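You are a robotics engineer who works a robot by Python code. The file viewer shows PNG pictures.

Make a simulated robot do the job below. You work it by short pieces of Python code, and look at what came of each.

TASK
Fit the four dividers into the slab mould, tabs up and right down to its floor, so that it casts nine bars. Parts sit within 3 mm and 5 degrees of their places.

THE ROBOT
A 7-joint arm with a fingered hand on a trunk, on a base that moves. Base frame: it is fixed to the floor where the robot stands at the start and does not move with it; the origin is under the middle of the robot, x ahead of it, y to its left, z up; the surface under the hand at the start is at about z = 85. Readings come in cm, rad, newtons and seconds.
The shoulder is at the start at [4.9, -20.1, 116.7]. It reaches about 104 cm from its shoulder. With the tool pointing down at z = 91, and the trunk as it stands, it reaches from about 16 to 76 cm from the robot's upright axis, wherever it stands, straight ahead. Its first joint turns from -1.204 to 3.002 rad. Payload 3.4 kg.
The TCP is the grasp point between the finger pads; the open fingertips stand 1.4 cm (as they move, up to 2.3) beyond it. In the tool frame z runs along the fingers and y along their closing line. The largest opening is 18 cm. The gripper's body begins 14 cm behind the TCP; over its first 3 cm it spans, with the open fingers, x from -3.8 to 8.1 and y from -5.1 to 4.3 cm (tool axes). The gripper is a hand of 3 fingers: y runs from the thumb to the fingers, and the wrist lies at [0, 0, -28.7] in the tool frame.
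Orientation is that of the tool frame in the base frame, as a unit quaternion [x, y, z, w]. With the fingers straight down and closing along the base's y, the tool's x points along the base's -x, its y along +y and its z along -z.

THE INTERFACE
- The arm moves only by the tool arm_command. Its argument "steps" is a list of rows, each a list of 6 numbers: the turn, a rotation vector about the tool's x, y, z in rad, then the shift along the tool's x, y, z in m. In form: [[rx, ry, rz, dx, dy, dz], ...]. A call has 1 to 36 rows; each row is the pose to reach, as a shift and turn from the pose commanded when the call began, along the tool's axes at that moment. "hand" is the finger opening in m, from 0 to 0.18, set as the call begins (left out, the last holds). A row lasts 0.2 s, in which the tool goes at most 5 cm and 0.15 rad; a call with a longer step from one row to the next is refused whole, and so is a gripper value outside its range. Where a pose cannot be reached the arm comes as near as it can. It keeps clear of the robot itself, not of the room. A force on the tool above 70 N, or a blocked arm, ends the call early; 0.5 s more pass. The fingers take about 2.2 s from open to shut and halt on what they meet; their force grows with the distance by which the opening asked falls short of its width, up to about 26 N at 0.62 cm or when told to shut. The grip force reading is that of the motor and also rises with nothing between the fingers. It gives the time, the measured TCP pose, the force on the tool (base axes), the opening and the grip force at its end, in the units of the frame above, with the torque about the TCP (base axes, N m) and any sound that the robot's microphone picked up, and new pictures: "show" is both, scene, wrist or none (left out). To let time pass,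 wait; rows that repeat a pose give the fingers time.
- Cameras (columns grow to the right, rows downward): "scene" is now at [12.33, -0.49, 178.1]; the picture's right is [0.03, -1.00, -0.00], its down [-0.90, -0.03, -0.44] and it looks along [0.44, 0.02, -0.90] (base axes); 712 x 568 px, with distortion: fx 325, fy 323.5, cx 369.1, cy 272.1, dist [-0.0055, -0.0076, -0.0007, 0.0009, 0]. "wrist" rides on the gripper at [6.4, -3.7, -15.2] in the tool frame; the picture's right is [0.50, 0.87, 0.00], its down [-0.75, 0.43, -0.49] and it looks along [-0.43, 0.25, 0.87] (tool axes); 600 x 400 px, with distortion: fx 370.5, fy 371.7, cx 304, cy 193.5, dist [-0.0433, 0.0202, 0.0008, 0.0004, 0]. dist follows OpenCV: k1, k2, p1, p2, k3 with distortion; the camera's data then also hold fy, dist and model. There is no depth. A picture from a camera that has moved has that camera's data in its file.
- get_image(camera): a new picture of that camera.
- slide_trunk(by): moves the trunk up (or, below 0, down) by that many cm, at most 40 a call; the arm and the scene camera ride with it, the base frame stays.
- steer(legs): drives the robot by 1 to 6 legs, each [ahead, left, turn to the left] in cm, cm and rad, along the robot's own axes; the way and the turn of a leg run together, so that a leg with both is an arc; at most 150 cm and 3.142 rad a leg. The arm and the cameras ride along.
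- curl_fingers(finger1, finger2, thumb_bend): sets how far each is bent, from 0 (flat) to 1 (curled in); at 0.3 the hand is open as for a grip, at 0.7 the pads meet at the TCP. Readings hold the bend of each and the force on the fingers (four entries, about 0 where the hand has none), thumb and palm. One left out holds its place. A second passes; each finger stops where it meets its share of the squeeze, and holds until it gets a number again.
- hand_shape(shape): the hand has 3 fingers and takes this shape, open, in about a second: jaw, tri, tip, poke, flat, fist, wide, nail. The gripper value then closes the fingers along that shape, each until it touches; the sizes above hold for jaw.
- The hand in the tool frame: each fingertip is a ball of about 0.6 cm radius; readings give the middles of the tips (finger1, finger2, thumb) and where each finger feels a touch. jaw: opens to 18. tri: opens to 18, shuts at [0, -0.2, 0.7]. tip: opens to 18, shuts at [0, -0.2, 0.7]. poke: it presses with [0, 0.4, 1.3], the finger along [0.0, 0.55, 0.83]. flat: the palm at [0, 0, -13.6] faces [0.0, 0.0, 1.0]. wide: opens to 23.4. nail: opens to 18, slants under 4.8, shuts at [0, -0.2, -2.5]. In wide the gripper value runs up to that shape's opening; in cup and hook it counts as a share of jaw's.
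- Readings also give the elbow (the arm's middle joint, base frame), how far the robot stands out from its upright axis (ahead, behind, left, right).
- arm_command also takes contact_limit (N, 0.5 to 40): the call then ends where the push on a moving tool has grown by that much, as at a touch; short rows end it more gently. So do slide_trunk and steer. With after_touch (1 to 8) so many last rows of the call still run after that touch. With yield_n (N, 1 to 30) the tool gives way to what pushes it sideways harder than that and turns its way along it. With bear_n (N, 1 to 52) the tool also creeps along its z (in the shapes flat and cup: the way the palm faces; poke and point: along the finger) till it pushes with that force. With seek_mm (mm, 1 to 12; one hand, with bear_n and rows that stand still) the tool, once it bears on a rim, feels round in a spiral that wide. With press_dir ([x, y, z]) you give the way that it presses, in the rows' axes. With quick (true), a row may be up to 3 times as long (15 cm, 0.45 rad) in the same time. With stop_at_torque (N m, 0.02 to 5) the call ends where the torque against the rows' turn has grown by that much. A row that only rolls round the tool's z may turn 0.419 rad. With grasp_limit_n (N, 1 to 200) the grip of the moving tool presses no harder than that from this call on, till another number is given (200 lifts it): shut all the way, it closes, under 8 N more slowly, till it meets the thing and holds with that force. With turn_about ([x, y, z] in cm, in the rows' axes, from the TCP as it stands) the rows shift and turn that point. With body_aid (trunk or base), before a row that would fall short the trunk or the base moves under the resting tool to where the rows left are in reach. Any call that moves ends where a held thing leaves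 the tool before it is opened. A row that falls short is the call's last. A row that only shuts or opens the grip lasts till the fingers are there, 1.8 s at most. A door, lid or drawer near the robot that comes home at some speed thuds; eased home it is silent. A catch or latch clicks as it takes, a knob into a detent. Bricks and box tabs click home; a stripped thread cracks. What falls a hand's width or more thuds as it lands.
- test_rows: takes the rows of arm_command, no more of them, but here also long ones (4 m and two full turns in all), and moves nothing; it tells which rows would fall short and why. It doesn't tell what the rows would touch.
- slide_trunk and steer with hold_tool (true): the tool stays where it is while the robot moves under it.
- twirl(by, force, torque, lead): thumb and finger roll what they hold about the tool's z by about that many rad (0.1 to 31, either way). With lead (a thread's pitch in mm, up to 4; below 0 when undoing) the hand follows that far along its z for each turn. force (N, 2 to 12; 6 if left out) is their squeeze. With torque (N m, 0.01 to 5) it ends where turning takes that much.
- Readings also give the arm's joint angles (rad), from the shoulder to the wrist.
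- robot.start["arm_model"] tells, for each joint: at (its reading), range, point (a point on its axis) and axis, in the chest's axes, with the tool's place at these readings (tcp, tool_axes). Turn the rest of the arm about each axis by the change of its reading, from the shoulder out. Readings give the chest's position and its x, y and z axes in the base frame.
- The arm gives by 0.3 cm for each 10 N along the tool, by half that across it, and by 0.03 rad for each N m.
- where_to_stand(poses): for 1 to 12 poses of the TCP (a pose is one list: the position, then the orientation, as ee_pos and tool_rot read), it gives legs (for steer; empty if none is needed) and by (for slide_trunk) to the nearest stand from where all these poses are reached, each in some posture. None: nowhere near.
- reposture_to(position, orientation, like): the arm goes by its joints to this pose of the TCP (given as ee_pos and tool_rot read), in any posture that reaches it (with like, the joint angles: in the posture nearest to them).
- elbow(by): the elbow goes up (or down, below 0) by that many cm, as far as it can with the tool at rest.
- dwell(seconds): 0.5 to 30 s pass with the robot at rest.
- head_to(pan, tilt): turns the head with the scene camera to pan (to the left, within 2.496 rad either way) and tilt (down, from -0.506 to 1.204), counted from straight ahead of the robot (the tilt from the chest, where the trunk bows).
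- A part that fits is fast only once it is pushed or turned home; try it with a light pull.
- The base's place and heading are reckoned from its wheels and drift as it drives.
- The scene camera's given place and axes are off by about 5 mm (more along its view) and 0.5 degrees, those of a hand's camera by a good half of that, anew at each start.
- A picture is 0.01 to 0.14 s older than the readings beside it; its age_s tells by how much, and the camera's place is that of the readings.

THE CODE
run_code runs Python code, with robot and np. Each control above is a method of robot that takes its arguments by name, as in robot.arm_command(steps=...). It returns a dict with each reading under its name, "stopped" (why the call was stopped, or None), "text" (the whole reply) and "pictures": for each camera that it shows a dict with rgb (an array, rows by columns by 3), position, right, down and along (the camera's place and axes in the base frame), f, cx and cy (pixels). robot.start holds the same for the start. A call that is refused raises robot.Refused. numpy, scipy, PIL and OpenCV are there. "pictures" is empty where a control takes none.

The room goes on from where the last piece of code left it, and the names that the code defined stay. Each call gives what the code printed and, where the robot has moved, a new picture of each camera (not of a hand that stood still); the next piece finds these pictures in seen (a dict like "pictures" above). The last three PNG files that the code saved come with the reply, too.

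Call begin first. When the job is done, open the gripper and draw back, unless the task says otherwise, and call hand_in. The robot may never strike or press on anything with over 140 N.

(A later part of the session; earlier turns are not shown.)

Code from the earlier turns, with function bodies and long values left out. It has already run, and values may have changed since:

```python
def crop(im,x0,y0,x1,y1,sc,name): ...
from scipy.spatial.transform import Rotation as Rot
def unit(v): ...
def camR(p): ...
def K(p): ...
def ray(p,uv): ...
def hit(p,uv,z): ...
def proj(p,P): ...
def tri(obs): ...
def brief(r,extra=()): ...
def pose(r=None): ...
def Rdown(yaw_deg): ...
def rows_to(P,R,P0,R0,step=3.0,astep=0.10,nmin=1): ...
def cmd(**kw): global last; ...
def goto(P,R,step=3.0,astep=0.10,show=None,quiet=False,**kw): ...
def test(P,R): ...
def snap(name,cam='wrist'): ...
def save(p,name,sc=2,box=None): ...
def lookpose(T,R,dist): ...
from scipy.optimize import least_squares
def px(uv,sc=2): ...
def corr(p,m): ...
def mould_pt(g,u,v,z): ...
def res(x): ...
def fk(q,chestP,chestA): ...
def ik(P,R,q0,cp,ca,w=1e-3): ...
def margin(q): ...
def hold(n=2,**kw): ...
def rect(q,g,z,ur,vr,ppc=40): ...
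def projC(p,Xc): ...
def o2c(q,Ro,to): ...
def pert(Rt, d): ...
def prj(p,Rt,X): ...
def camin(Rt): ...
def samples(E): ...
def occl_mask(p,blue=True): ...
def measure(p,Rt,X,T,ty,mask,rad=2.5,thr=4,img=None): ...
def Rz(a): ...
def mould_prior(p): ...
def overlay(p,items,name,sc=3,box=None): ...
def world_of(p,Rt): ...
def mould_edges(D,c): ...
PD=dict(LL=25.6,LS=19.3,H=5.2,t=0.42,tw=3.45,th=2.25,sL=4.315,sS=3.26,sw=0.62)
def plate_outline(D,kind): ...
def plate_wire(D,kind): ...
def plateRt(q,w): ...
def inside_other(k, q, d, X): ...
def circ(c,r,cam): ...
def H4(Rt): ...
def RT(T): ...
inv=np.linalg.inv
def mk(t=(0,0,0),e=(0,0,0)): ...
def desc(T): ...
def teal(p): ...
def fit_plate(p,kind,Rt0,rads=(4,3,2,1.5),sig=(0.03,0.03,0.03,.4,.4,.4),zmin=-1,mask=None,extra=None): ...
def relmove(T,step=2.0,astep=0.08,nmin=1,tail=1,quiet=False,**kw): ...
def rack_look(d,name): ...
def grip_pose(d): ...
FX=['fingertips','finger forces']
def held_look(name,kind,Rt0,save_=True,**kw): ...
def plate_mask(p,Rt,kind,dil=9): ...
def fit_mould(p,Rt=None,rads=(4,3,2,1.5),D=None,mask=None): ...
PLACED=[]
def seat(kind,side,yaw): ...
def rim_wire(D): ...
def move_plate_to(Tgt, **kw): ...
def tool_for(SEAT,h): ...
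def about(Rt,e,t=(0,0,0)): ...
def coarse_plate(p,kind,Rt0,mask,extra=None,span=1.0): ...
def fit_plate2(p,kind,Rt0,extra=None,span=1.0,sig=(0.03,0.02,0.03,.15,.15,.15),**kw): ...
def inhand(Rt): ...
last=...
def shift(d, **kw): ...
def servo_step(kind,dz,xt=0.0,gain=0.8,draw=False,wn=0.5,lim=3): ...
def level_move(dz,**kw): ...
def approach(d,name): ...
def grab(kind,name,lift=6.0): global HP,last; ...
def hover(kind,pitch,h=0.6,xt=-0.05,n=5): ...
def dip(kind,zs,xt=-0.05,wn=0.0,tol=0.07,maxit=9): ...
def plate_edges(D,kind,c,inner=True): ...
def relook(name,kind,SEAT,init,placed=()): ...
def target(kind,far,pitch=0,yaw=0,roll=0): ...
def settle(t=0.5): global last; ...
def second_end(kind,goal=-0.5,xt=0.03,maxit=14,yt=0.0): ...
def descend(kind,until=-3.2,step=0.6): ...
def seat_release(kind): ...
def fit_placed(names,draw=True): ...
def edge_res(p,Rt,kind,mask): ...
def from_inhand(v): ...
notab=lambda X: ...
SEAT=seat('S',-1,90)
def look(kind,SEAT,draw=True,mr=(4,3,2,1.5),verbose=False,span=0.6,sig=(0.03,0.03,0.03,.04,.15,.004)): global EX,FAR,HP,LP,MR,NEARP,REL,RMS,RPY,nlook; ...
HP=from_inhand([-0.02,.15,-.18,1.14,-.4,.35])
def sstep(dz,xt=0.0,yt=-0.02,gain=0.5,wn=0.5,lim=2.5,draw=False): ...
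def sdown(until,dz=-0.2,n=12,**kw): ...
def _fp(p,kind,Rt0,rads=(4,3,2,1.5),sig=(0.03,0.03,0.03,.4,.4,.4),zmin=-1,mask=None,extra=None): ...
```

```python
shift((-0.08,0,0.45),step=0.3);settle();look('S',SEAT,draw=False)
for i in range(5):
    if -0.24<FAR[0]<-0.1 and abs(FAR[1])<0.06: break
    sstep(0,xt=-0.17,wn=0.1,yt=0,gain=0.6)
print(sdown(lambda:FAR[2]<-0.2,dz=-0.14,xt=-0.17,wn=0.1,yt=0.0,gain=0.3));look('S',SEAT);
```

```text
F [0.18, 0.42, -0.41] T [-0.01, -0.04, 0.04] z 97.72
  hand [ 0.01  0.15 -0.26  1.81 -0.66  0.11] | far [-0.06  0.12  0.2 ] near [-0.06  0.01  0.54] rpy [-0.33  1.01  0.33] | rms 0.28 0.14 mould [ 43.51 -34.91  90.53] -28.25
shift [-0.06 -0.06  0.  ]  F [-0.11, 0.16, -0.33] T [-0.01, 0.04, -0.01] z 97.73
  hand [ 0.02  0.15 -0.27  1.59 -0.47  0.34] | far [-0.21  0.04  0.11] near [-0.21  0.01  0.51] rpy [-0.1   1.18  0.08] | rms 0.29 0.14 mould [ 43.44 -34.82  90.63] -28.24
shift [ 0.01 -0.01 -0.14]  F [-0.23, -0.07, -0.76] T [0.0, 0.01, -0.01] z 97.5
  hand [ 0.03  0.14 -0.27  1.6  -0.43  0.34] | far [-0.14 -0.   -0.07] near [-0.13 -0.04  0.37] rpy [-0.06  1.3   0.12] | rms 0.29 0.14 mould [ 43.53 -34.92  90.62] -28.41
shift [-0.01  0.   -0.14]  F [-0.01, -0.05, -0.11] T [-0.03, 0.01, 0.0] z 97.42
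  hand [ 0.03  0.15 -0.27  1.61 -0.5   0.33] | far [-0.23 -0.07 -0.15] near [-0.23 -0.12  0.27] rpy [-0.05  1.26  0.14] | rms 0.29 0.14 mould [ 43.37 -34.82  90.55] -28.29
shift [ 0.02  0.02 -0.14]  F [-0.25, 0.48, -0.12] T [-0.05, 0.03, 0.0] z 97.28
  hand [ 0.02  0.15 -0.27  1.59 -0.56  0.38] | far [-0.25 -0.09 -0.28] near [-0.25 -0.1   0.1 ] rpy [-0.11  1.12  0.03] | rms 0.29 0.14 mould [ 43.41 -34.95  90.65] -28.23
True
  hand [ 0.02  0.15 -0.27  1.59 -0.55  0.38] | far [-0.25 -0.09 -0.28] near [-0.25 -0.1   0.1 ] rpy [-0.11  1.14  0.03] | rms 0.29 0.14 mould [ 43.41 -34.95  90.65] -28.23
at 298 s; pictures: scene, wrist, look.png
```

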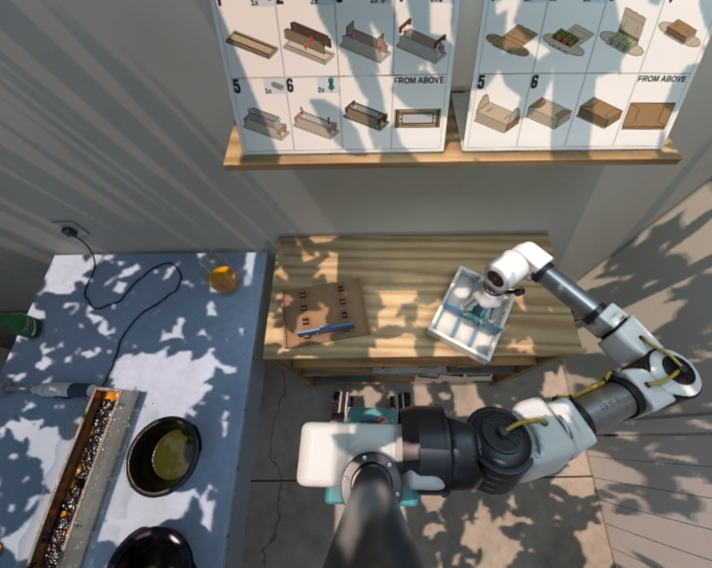

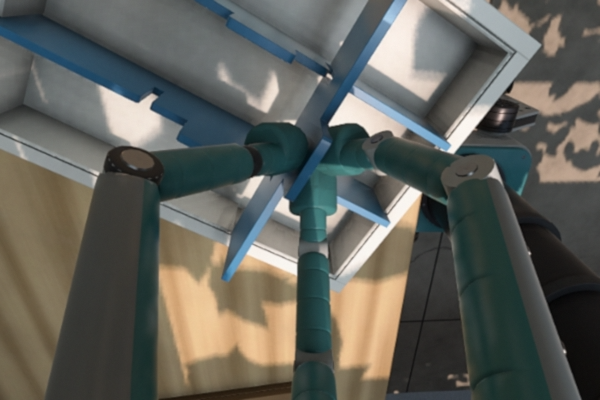

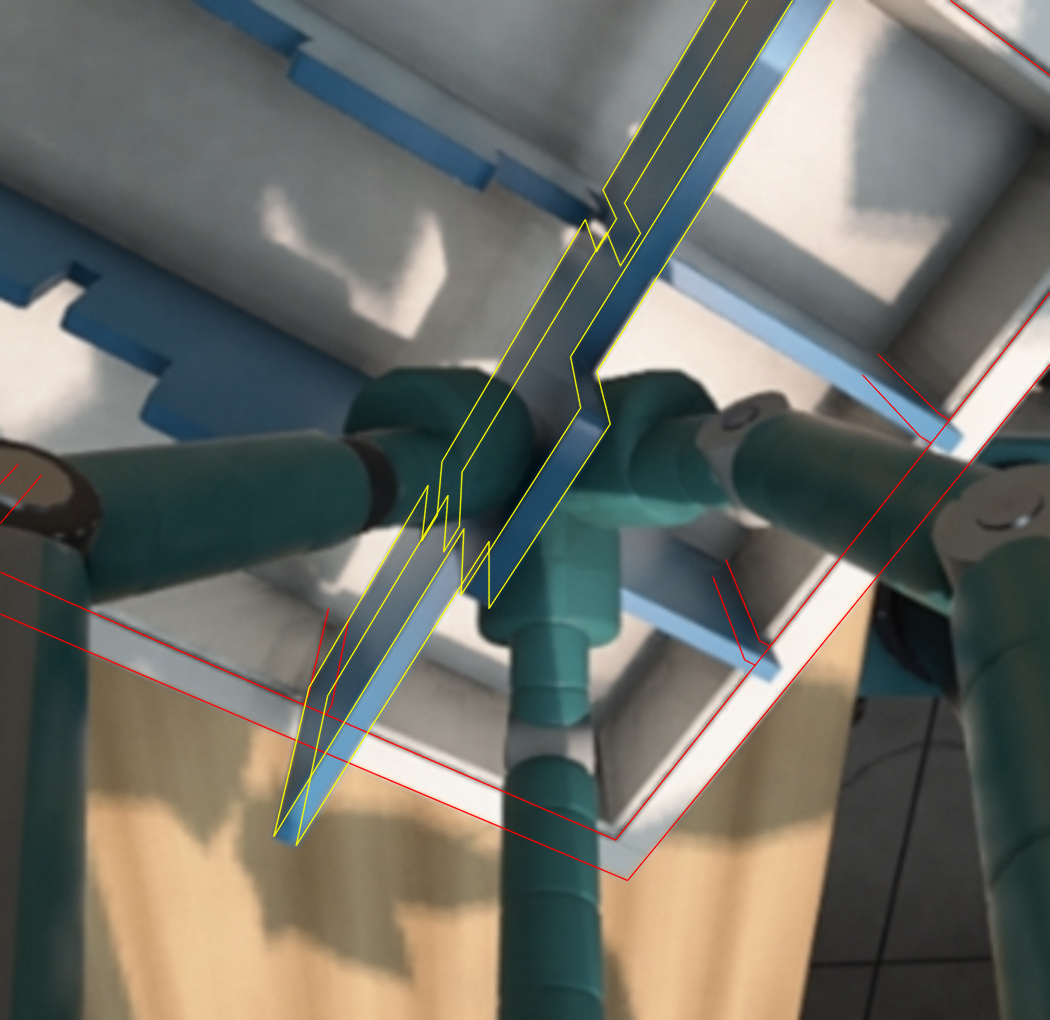

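```python
sstep(0,xt=-0.18,yt=-0.02,gain=0.8)
for i in range(5):
    if FAR[0]>-0.07: break
    sstep(0,xt=-0.03,yt=-0.02,gain=0.6)
look('S',SEAT);
```

```text
shift [0.06 0.06 0.  ]  F [0.31, -0.06, -0.07] T [-0.02, 0.02, 0.03] z 97.32
  hand [ 0.03  0.14 -0.27  1.6  -0.45  0.33] | far [-0.14 -0.   -0.29] near [-0.13 -0.03  0.12] rpy [-0.16  1.21  0.07] | rms 0.28 0.13 mould [ 43.45 -34.96  90.54] -28.23
shift [ 0.06 -0.    0.  ]  F [0.06, 0.23, -0.31] T [-0.02, -0.02, 0.0] z 97.22
  hand [ 0.03  0.15 -0.27  1.61 -0.42  0.34] | far [-0.07  0.04 -0.36] near [-0.06  0.    0.08] rpy [-0.08  1.31  0.11] | rms 0.27 0.14 mould [ 43.51 -34.86  90.56] -28.29
  hand [ 0.03  0.15 -0.27  1.62 -0.4   0.34] | far [-0.07  0.04 -0.36] near [-0.06  0.    0.09] rpy [-0.08  1.33  0.11] | rms 0.29 0.15 mould [ 43.51 -34.86  90.56] -28.29
at 301 s; pictures: scene, wrist, look.png
```

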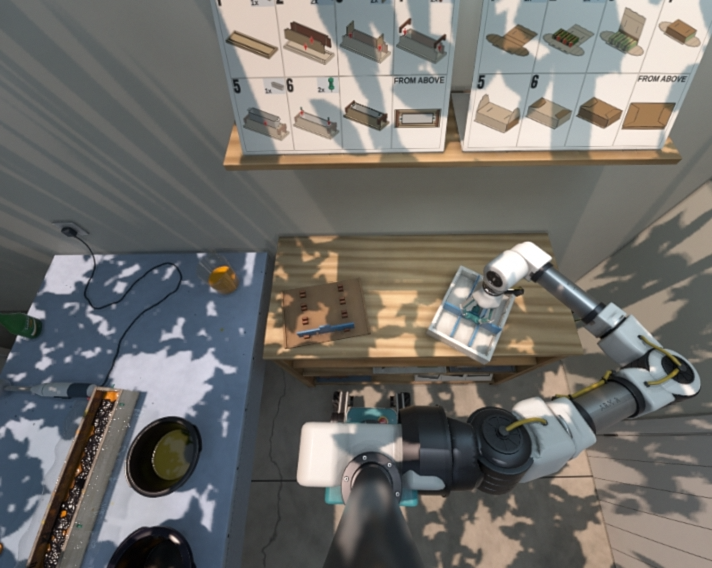

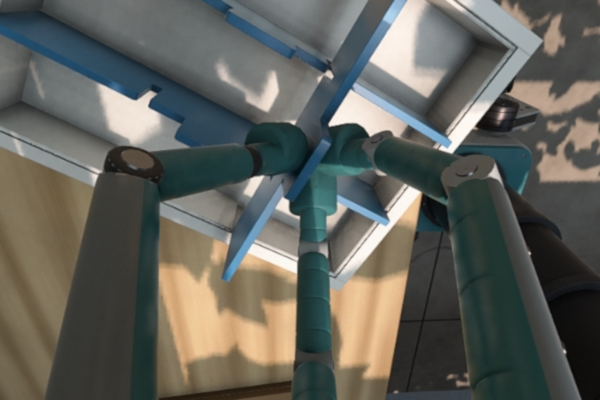

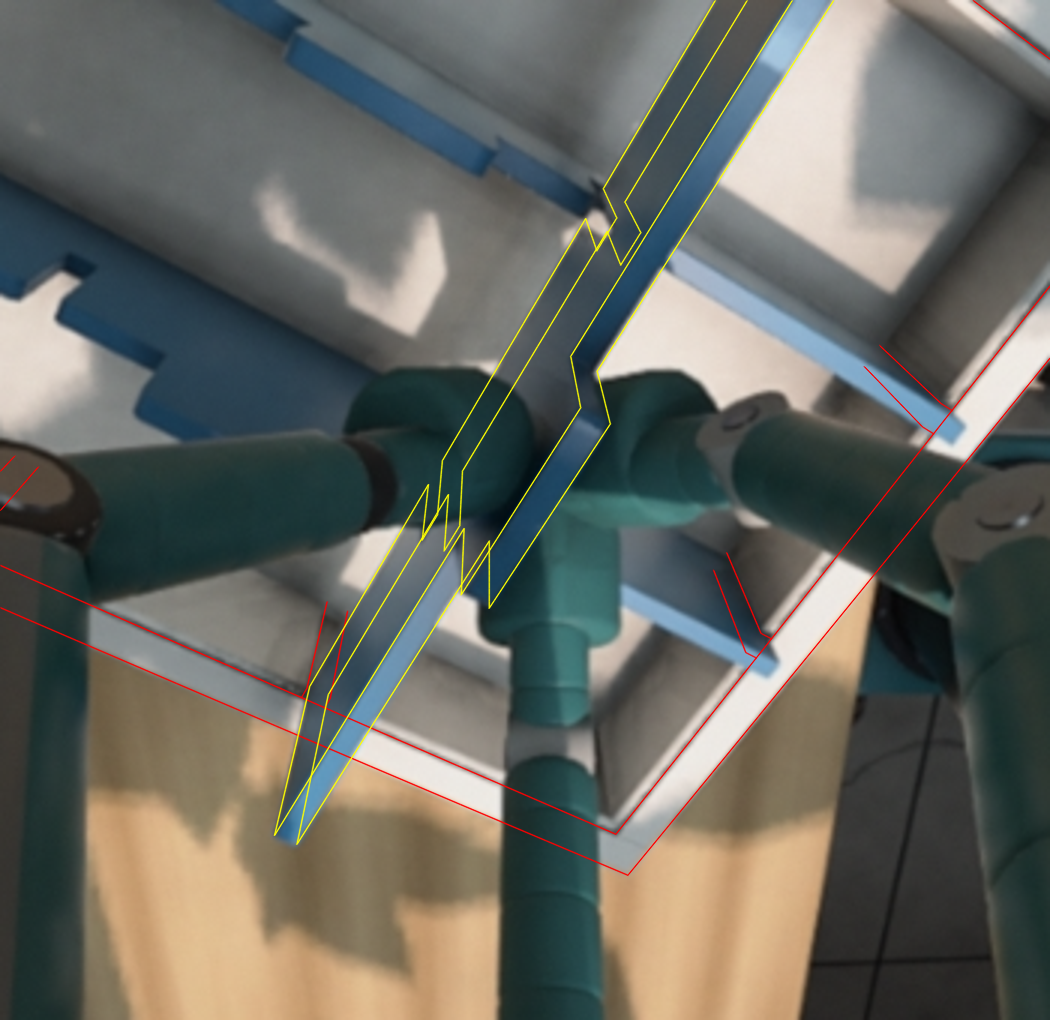

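```python
print(sdown(lambda:NEARP[2]<-0.6,dz=-0.15,xt=-0.03,wn=0.7,yt=-0.02,gain=0.4));look('S',SEAT);
```

```text
shift [ 0.01 -0.01 -0.15]  F [0.01, 0.0, -0.9] T [0.0, -0.02, -0.01] z 97.2
  hand [ 0.03  0.15 -0.27  1.62 -0.1   0.32] | far [-0.09 -0.07 -0.48] near [-0.08 -0.1   0.06] rpy [-0.14  1.58  0.09] | rms 0.28 0.15 mould [ 43.45 -34.92  90.56] -28.29
shift [ 0.02  0.03 -0.15]  F [-0.31, -0.46, -0.32] T [0.02, 0.02, 0.04] z 96.96
  hand [ 0.03  0.15 -0.27  1.61 -0.04  0.32] | far [-0.08  0.01 -0.68] near [-0.07 -0.03 -0.11] rpy [-0.09  1.7   0.14] | rms 0.29 0.14 mould [ 43.52 -34.91  90.64] -28.27
shift [ 0.02 -0.   -0.15]  F [-0.35, -0.18, -0.15] T [0.01, 0.04, -0.03] z 96.89
  hand [ 0.02  0.15 -0.27  1.63  0.34  0.36] | far [-0.09  0.02 -0.84] near [-0.08 -0.01 -0.13] rpy [-0.1   2.09  0.1 ] | rms 0.28 0.15 mould [ 43.48 -34.87  90.69] -28.33
touch?
False
  hand [ 0.03  0.15 -0.27  1.63  0.32  0.37] | far [-0.09  0.02 -0.83] near [-0.08 -0.01 -0.13] rpy [-0.11  2.07  0.09] | rms 0.29 0.15 mould [ 43.48 -34.87  90.69] -28.33
at 305 s; pictures: scene, wrist, look.png
```

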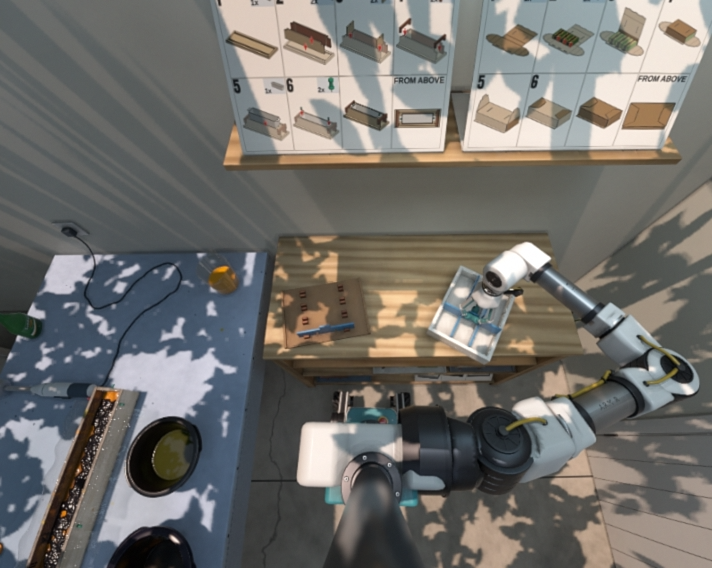

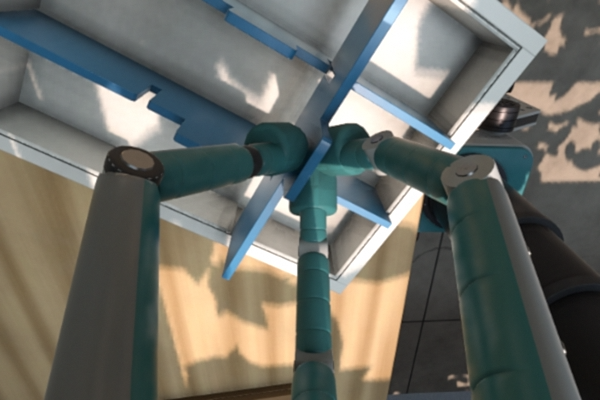

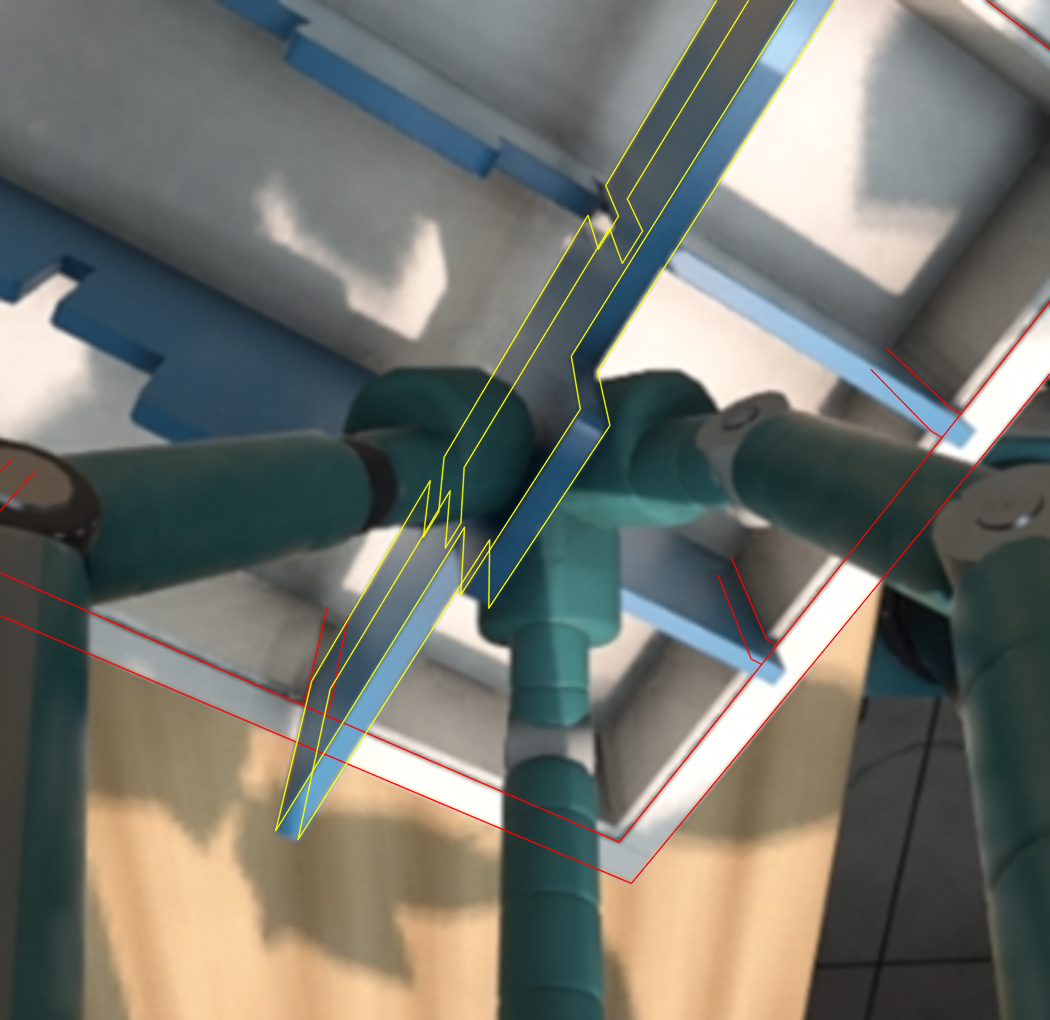

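```python
shift((0.03,0,0.3));settle();look('S',SEAT,draw=False)
for i in range(4):
    if FAR[0]>-0.02 or inhand(HP)[4]>0.3: break
    shift((0.05,(-0.01-NEARP[1])*0.4,0));settle();look('S',SEAT,draw=False)
```

```text
F [-0.13, -0.58, -0.64] T [0.03, -0.01, 0.01] z 97.19
  hand [ 0.03  0.14 -0.27  1.61 -0.02  0.32] | far [-0.08  0.01 -0.51] near [-0.07 -0.04  0.07] rpy [-0.09  1.7   0.13] | rms 0.28 0.14 mould [ 43.5  -34.85  90.64] -28.2
  F [0.51, -0.7, -0.37] T [0.0, -0.01, -0.01] z 97.2
  hand [ 0.03  0.15 -0.27  2.21  0.3   0.57] | far [-0.1   0.04 -0.55] near [-0.08  0.09  0.11] rpy [-0.78  1.96 -0.17] | rms 0.28 0.14 mould [ 43.33 -34.86  90.54] -28.28
  F [-0.15, -0.09, -0.39] T [0.0, 0.0, -0.02] z 97.3
  hand [ 0.03  0.15 -0.27  1.61  0.55  0.34] | far [-0.1   0.05 -0.56] near [-0.08  0.01  0.22] rpy [-0.11  2.28  0.11] | rms 0.29 0.14 mould [ 43.41 -34.79  90.68] -28.22
at 308 s; pictures: scene, wrist
```

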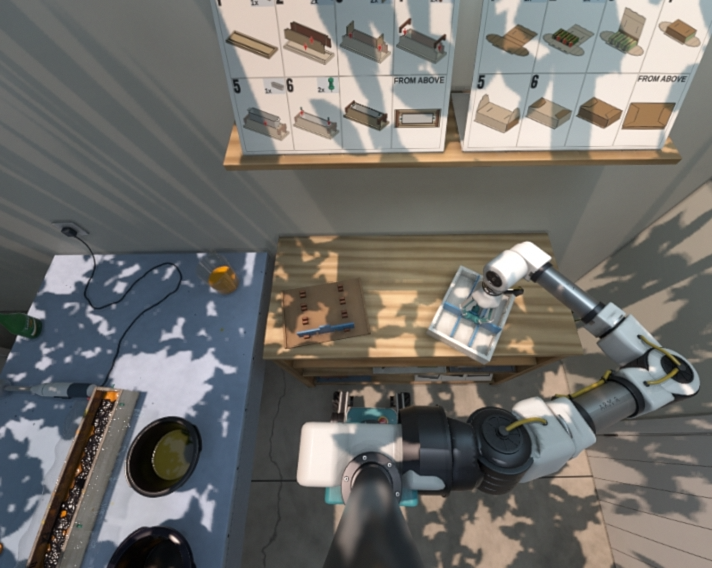

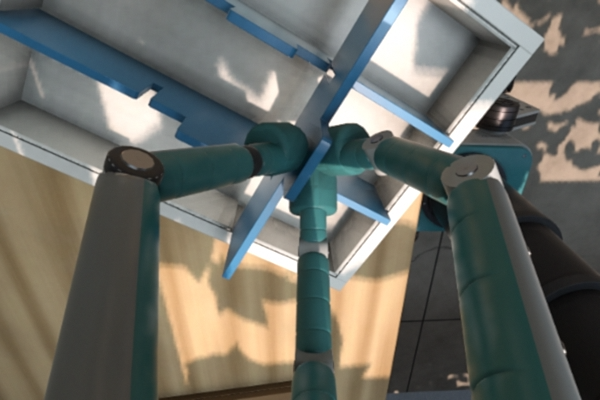

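```python
shift((-0.11,-0.02,0));settle();look('S',SEAT,draw=False)
print(sdown(lambda:NEARP[2]<-0.6,dz=-0.15,xt=-0.12,wn=0.7,yt=-0.02,gain=0.4));look('S',SEAT);
```

```text
F [-0.01, -0.09, -0.36] T [-0.02, -0.03, 0.0] z 97.07
  hand [ 0.03  0.15 -0.27  1.91 -0.16  0.58] | far [-0.1   0.04 -0.46] near [-0.09  0.1   0.04] rpy [-0.48  1.49 -0.19] | rms 0.28 0.14 mould [ 43.51 -34.92  90.59] -28.13
shift [-0.01 -0.04 -0.15]  F [0.0, -0.17, -0.59] T [0.0, 0.03, 0.0] z 97.05
  hand [ 0.03  0.15 -0.27  1.66 -0.11  0.36] | far [-0.09 -0.01 -0.69] near [-0.08 -0.02 -0.16] rpy [-0.19  1.55  0.05] | rms 0.29 0.14 mould [ 43.53 -34.86  90.58] -28.24
shift [-0.01 -0.   -0.15]  F [-0.02, 0.08, -0.27] T [0.01, -0.04, 0.0] z 96.86
  hand [ 0.03  0.15 -0.27  1.65 -0.26  0.36] | far [-0.1  -0.01 -0.83] near [-0.09 -0.03 -0.34] rpy [-0.2   1.44  0.05] | rms 0.28 0.15 mould [ 43.48 -34.83  90.61] -28.27
shift [-0.01  0.   -0.15]  F [0.07, -0.08, -0.68] T [0.0, 0.02, 0.01] z 96.72
  hand [ 0.03  0.15 -0.27  1.66 -0.13  0.36] | far [-0.08  0.01 -1.  ] near [-0.08 -0.02 -0.46] rpy [-0.15  1.6   0.08] | rms 0.28 0.13 mould [ 43.56 -34.83  90.72] -28.21
shift [-0.02 -0.   -0.15]  F [0.09, 0.18, -0.44] T [0.02, 0.0, 0.03] z 96.6
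  hand [ 0.03  0.15 -0.27  1.66 -0.23  0.36] | far [-0.13 -0.02 -1.07] near [-0.13 -0.03 -0.58] rpy [-0.19  1.45  0.04] | rms 0.29 0.14 mould [ 43.6  -34.81  90.61] -28.25
shift [ 0.    0.   -0.15]  F [-0.23, 0.15, -0.19] T [-0.03, -0.01, 0.0] z 96.44
  hand [ 0.03  0.14 -0.27  1.29 -0.05  0.5 ] | far [-0.13 -0.09 -1.25] near [-0.13 -0.04 -0.71] rpy [ 0.13  1.58 -0.14] | rms 0.29 0.14 mould [ 43.59 -34.89  90.62] -28.16
True
  hand [ 0.03  0.15 -0.27  1.3  -0.03  0.48] | far [-0.13 -0.09 -1.26] near [-0.12 -0.04 -0.71] rpy [ 0.13  1.62 -0.12] | rms 0.28 0.15 mould [ 43.59 -34.9   90.63] -28.17
at 315 s; pictures: scene, wrist, look.png
```

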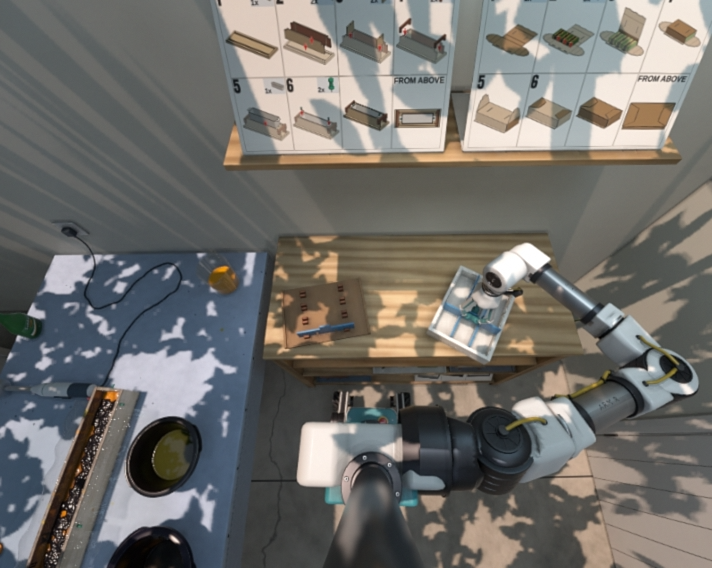

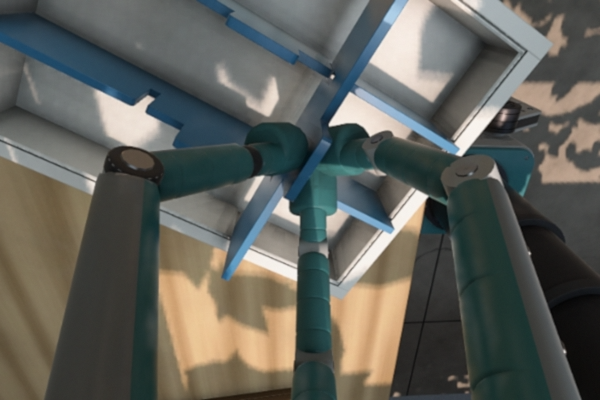

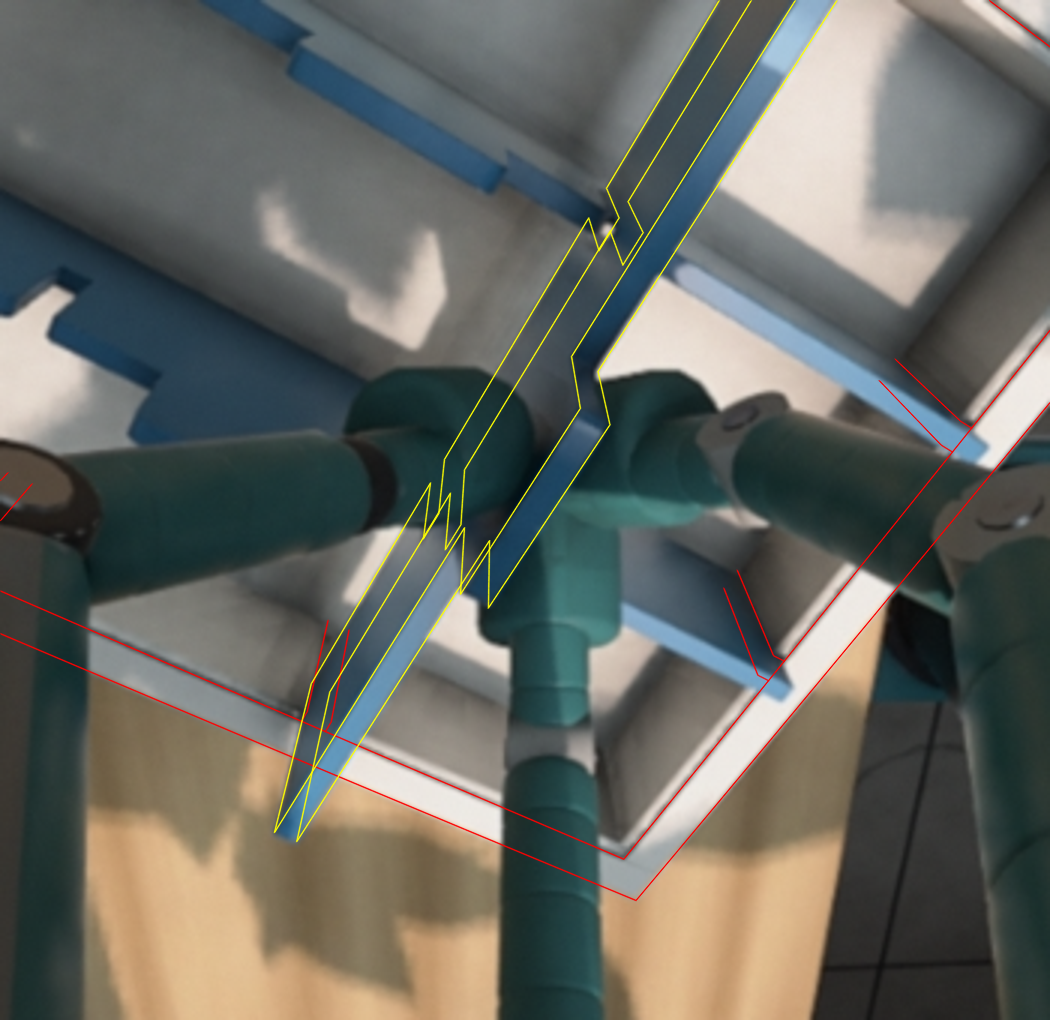

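```python
def relevel(pitch,xt,yt=-0.02,dz=0):
    Tgt=mk((xt,yt,REL[2,3]+dz),(RPY[0],pitch,RPY[2]))
    r=move_plate_to(Tgt,quiet=True,nmin=3,contact_limit=3);print(r['stopped']);settle();look('S',SEAT,draw=False)
relevel(0.7,-0.14,dz=-0.1)
print(sdown(lambda:NEARP[2]<-2.1,dz=-0.15,xt=-0.14,wn=0.5,yt=-0.02,gain=0.5));look('S',SEAT);
```

```text
move [ 0.118  0.043  0.102  0.008 -0.925 -0.023]
None
  F [-0.06, -0.08, -0.5] T [-0.01, 0.01, -0.01] z 96.23
  hand [ 0.01  0.15 -0.27  1.66 -0.28  0.38] | far [-0.12  0.02 -1.22] near [-0.12 -0.   -0.98] rpy [-0.31  0.69  0.05] | rms 0.29 0.14 mould [ 43.44 -34.84  90.64] -28.26
shift [-0.01 -0.01 -0.15]  F [0.07, -0.08, -0.6] T [-0.01, 0.0, 0.0] z 96.18
  hand [ 0.03  0.15 -0.27  1.66 -0.27  0.39] | far [-0.16  0.01 -1.37] near [-0.16 -0.   -1.15] rpy [-0.34  0.65  0.02] | rms 0.28 0.14 mould [ 43.48 -34.97  90.58] -28.26
shift [ 0.01 -0.01 -0.15]  F [0.22, -0.1, -0.01] T [-0.01, 0.01, -0.01] z 95.96
  hand [ 0.03  0.15 -0.27  1.67 -0.28  0.39] | far [-0.12  0.02 -1.54] near [-0.12  0.01 -1.32] rpy [-0.34  0.63  0.01] | rms 0.28 0.14 mould [ 43.44 -34.88  90.59] -28.26
shift [-0.01 -0.02 -0.15]  F [0.31, 0.12, -0.12] T [0.0, -0.02, -0.01] z 95.81
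  hand [ 0.02  0.15 -0.27  1.56 -0.78  0.27] | far [-0.16 -0.02 -1.6 ] near [-0.16 -0.05 -1.57] rpy [-0.27  0.11  0.11] | rms 0.28 0.13 mould [ 43.54 -34.96  90.58] -28.28
shift [ 0.01  0.01 -0.15]  F [-0.17, 0.05, -0.8] T [-0.01, -0.05, 0.01] z 95.76
  hand [ 0.03  0.15 -0.27  1.65 -0.48  0.4 ] | far [-0.14 -0.   -1.82] near [-0.14 -0.02 -1.65] rpy [-0.3   0.49  0.03] | rms 0.28 0.14 mould [ 43.47 -34.92  90.68] -28.22
shift [-0.   -0.   -0.15]  F [-0.23, -0.01, 0.11] T [0.0, 0.03, 0.03] z 95.58
  hand [ 0.03  0.15 -0.27  1.31 -0.37  0.47] | far [-0.12 -0.07 -1.99] near [-0.12 -0.06 -1.79] rpy [ 0.04  0.6  -0.05] | rms 0.29 0.14 mould [ 43.51 -34.97  90.68] -28.34
shift [-0.01  0.02 -0.15]  F [0.06, -0.01, -0.5] T [-0.02, -0.02, 0.0] z 95.31
  hand [ 0.02  0.15 -0.27  1.68 -0.59  0.41] | far [-0.15 -0.03 -2.1 ] near [-0.15 -0.04 -1.97] rpy [-0.34  0.39  0.03] | rms 0.28 0.14 mould [ 43.57 -34.96  90.64] -28.27
shift [ 0.01  0.01 -0.15]  F [0.16, 0.04, -0.19] T [-0.01, 0.02, 0.0] z 95.22
  hand [ 0.03  0.15 -0.27  1.63 -0.36  0.49] | far [-0.13 -0.08 -2.3 ] near [-0.12 -0.07 -2.08] rpy [-0.25  0.64 -0.03] | rms 0.27 0.14 mould [ 43.43 -34.97  90.61] -28.24
shift [-0.01  0.03 -0.15]  F [0.11, -0.2, -0.69] T [0.02, -0.01, 0.04] z 95.17
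  hand [ 0.03  0.15 -0.27  1.69 -0.4   0.42] | far [-0.07 -0.03 -2.44] near [-0.06 -0.04 -2.24] rpy [-0.34  0.57  0.02] | rms 0.28 0.14 mould [ 43.63 -34.86  90.54] -28.22
True
  hand [ 0.03  0.15 -0.27  1.69 -0.38  0.41] | far [-0.07 -0.03 -2.44] near [-0.07 -0.04 -2.24] rpy [-0.33  0.59  0.03] | rms 0.28 0.15 mould [ 43.63 -34.87  90.54] -28.21
at 326 s; pictures: scene, wrist, look.png
```

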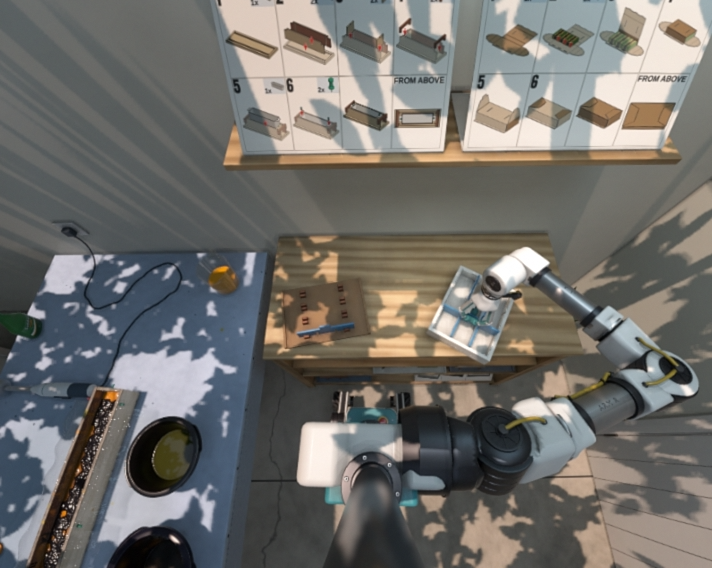

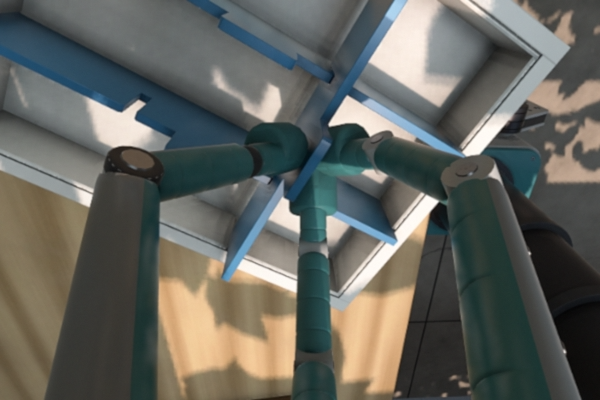

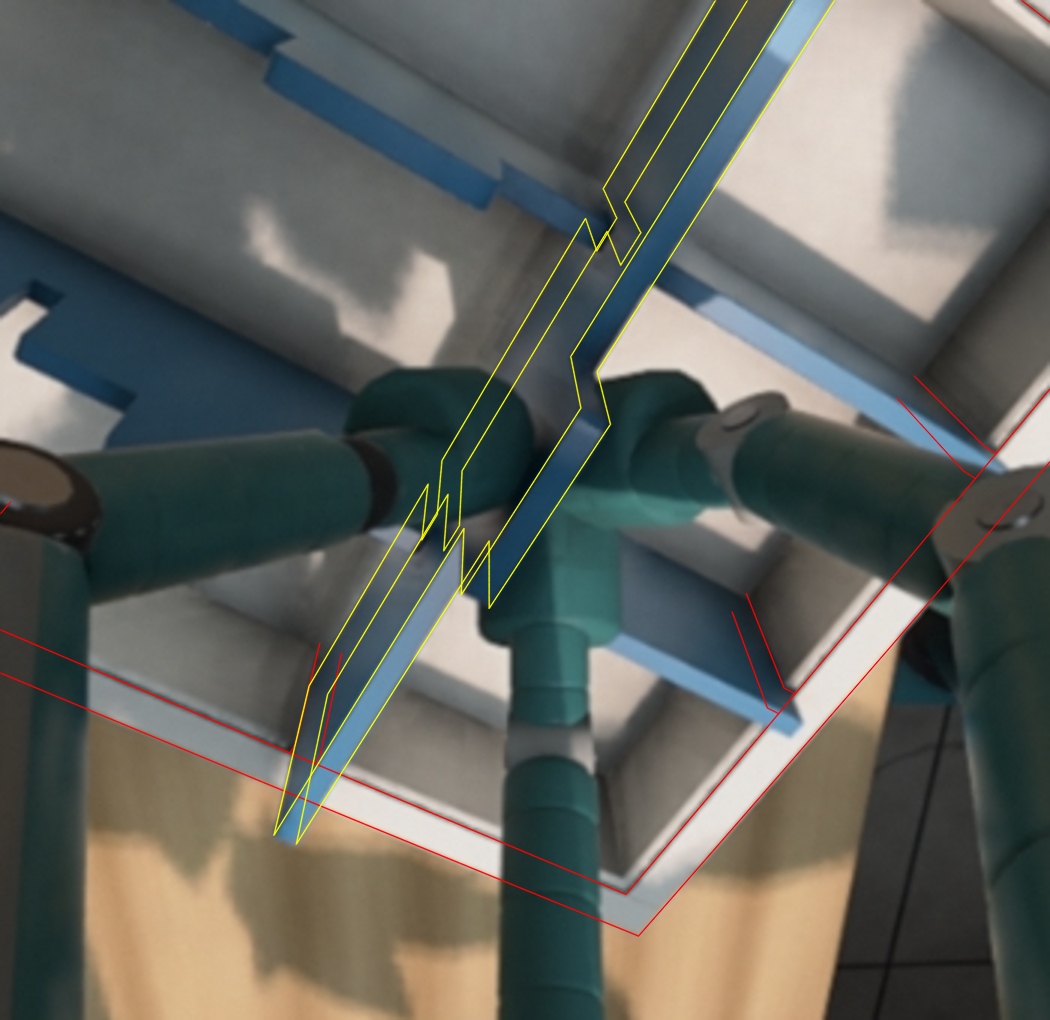

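```python
relevel(0.1,-0.12,dz=-0.2)
ok=sdown(lambda:NEARP[2]<-3.5,dz=-0.35,xt=-0.12,wn=0.5,yt=-0.02,gain=0.5);print(ok)
if ok:
    r=shift((0,0,-0.9),contact_limit=4,step=0.1);print(r['stopped'])
    r=hold(8,bear_n=5);brief(r,['mean force'])
look('S',SEAT);
```

```text
move [ 0.109  0.006  0.201  0.004 -0.49  -0.012]
None
  F [-0.19, 0.05, -0.56] T [-0.01, 0.0, 0.02] z 94.92
  hand [ 0.03  0.15 -0.27  1.73 -0.23  0.42] | far [-0.13 -0.03 -2.5 ] near [-0.13 -0.04 -2.48] rpy [-0.46  0.04  0.03] | rms 0.28 0.14 mould [ 43.45 -34.81  90.58] -28.16
shift [ 0.    0.01 -0.35]  F [0.24, 0.46, 0.13] T [0.0, 0.03, 0.0] z 94.48
  hand [ 0.03  0.15 -0.27  1.79 -0.26  0.42] | far [-0.06 -0.01 -2.88] near [-0.06 -0.02 -2.89] rpy [-0.53 -0.02  0.03] | rms 0.28 0.15 mould [ 43.58 -34.85  90.57] -28.24
shift [-0.03 -0.   -0.35]  F [0.17, 0.01, -0.25] T [0.02, -0.02, 0.0] z 94.16
  hand [ 0.02  0.15 -0.27  1.82 -0.09  0.38] | far [-0.13 -0.04 -3.29] near [-0.13 -0.06 -3.24] rpy [-0.59  0.16  0.05] | rms 0.28 0.15 mould [ 43.44 -34.89  90.5 ] -28.17
shift [ 0.    0.01 -0.35]  F [-0.09, 0.01, -0.72] T [-0.02, -0.02, 0.0] z 93.75
  hand [ 0.02  0.15 -0.27  1.81 -0.06  0.36] | far [-0.06  0.01 -3.69] near [-0.06 -0.02 -3.61] rpy [-0.54  0.24  0.09] | rms 0.28 0.14 mould [ 43.49 -34.92  90.63] -28.21
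True
stopped in row 9: the force on the tool changed by as much as was asked; the commanded pose now lies on the row's line, as far along as the tool got
stopped=None | time=336.2 | ee_pos=[39.59, -32.78, 93.25] | tool_rot=[-0.516, 0.856, 0.009, -0.006] | contact_force=[-0.2, 0.2, 4.1] | wrist_torque=[-0.01, -0.02, 0.0] | finger_gap=0.58 | gripper_force=26.1 | mean force=[0.04, -0.22, 3.44]
  hand [-0.05  0.17 -0.27  1.77  0.05  0.35] | far [-0.07  0.03 -4.14] near [-0.07 -0.01 -4.03] rpy [-0.52  0.32  0.11] | rms 0.29 0.14 mould [ 43.47 -34.86  90.65] -28.27
at 336 s; pictures: scene, wrist, look.png
```

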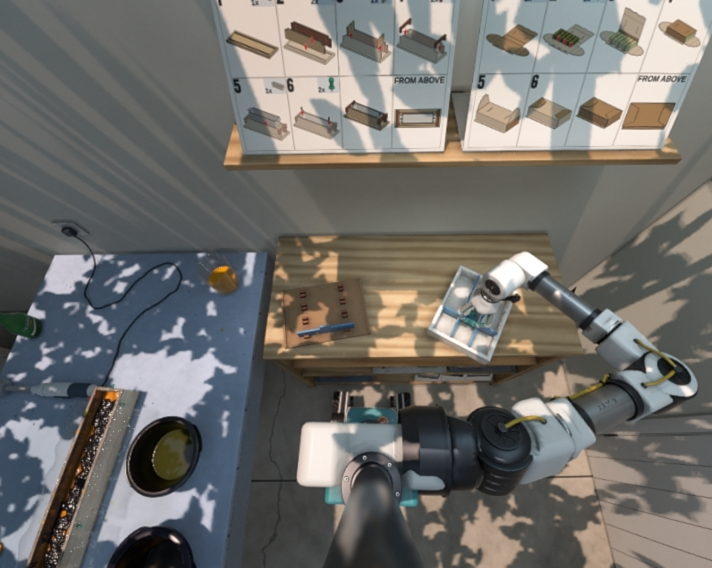

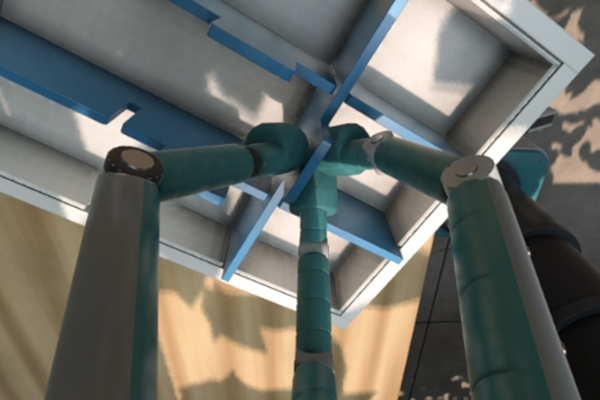

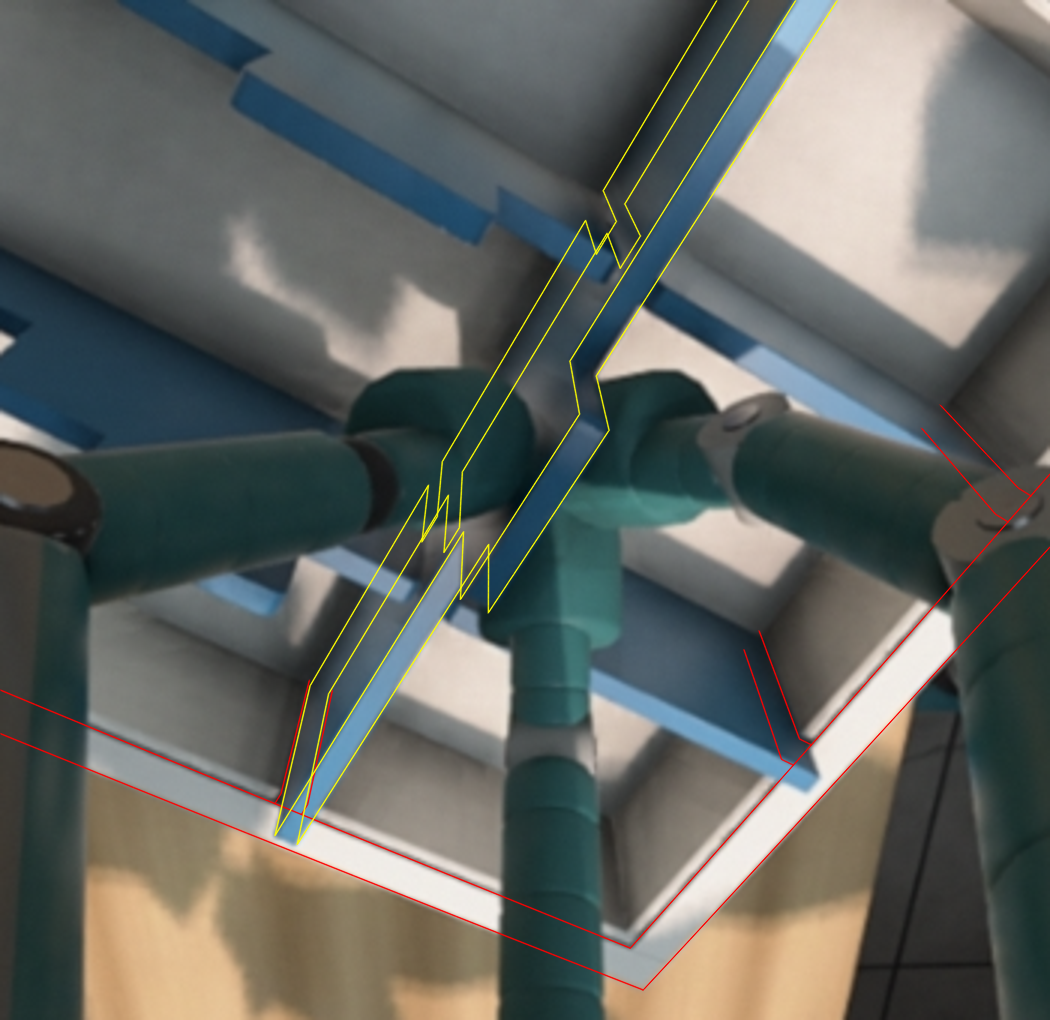

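```python
relmove(mk((0,0,-0.15)),quiet=True);settle()
r=hold(3,hand=0.024);brief(r,FX)
p=snap('rel3');save(p,'a.png',2)
relmove(mk((0,0,-7.5)),step=1.0)
PLACED.append(('S',SEAT.copy()))
mv=approach('S1','g10');print(last['joint angles'],last['elbow'])
```

```text
F [0.12, 0.04, 1.45] T [0.0, 0.02, -0.02] z 93.27
stopped=None | time=338.8 | ee_pos=[39.58, -32.8, 93.22] | tool_rot=[-0.517, 0.856, 0.009, -0.008] | contact_force=[-0.2, -0.4, 0.3] | wrist_torque=[-0.02, -0.02, 0.04] | finger_gap=2.31 | gripper_force=0.1 | fingertips=[[1.55, 0.89, 0.73], [-1.52, 0.89, 0.71], [0.02, -1.78, 0.62]] | finger forces=[0.0, 0.1, 0.0, 0.0, 0.1, 0.0]
stopped=None | time=340.9 | ee_pos=[39.58, -32.81, 100.61] | tool_rot=[-0.517, 0.856, 0.009, -0.008] | contact_force=[-0.9, 0.1, 0.0] | wrist_torque=[0.0, 0.01, -0.02] | finger_gap=2.31 | gripper_force=0.1
[35.801 15.657 92.297]
  F [-0.28, 0.32, -0.05] T [-0.01, -0.01, -0.03] z 95.07
{'n': 187, 'rms': 0.16, 'sd': array([0.085, 0.117, 0.029, 0.028, 0.011, 0.04 ])} 
move to grip [ 0.034  0.242  2.678  0.164 -0.034 -0.091]
stopped=None | time=349.2 | ee_pos=[35.8, 15.81, 92.45] | tool_rot=[0.775, -0.632, -0.002, 0.0] | contact_force=[-0.4, -0.3, 0.1] | wrist_torque=[-0.01, 0.0, 0.01] | finger_gap=3.18 | gripper_force=0.1
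  F [-0.07, -0.27, 0.14] T [0.03, -0.03, 0.03] z 92.42
{'n': 178, 'rms': 0.16, 'sd': array([0.075, 0.182, 0.043, 0.035, 0.014, 0.052])} 
move to grip [-0.035  0.134  0.131  0.172 -0.238 -0.056]
[1.161, 0.077, -1.485, 1.634, -1.979, 1.641, 1.323] [37.82, -19.77, 120.02]
at 350 s; pictures: scene, wrist, a.png, g10.png
```

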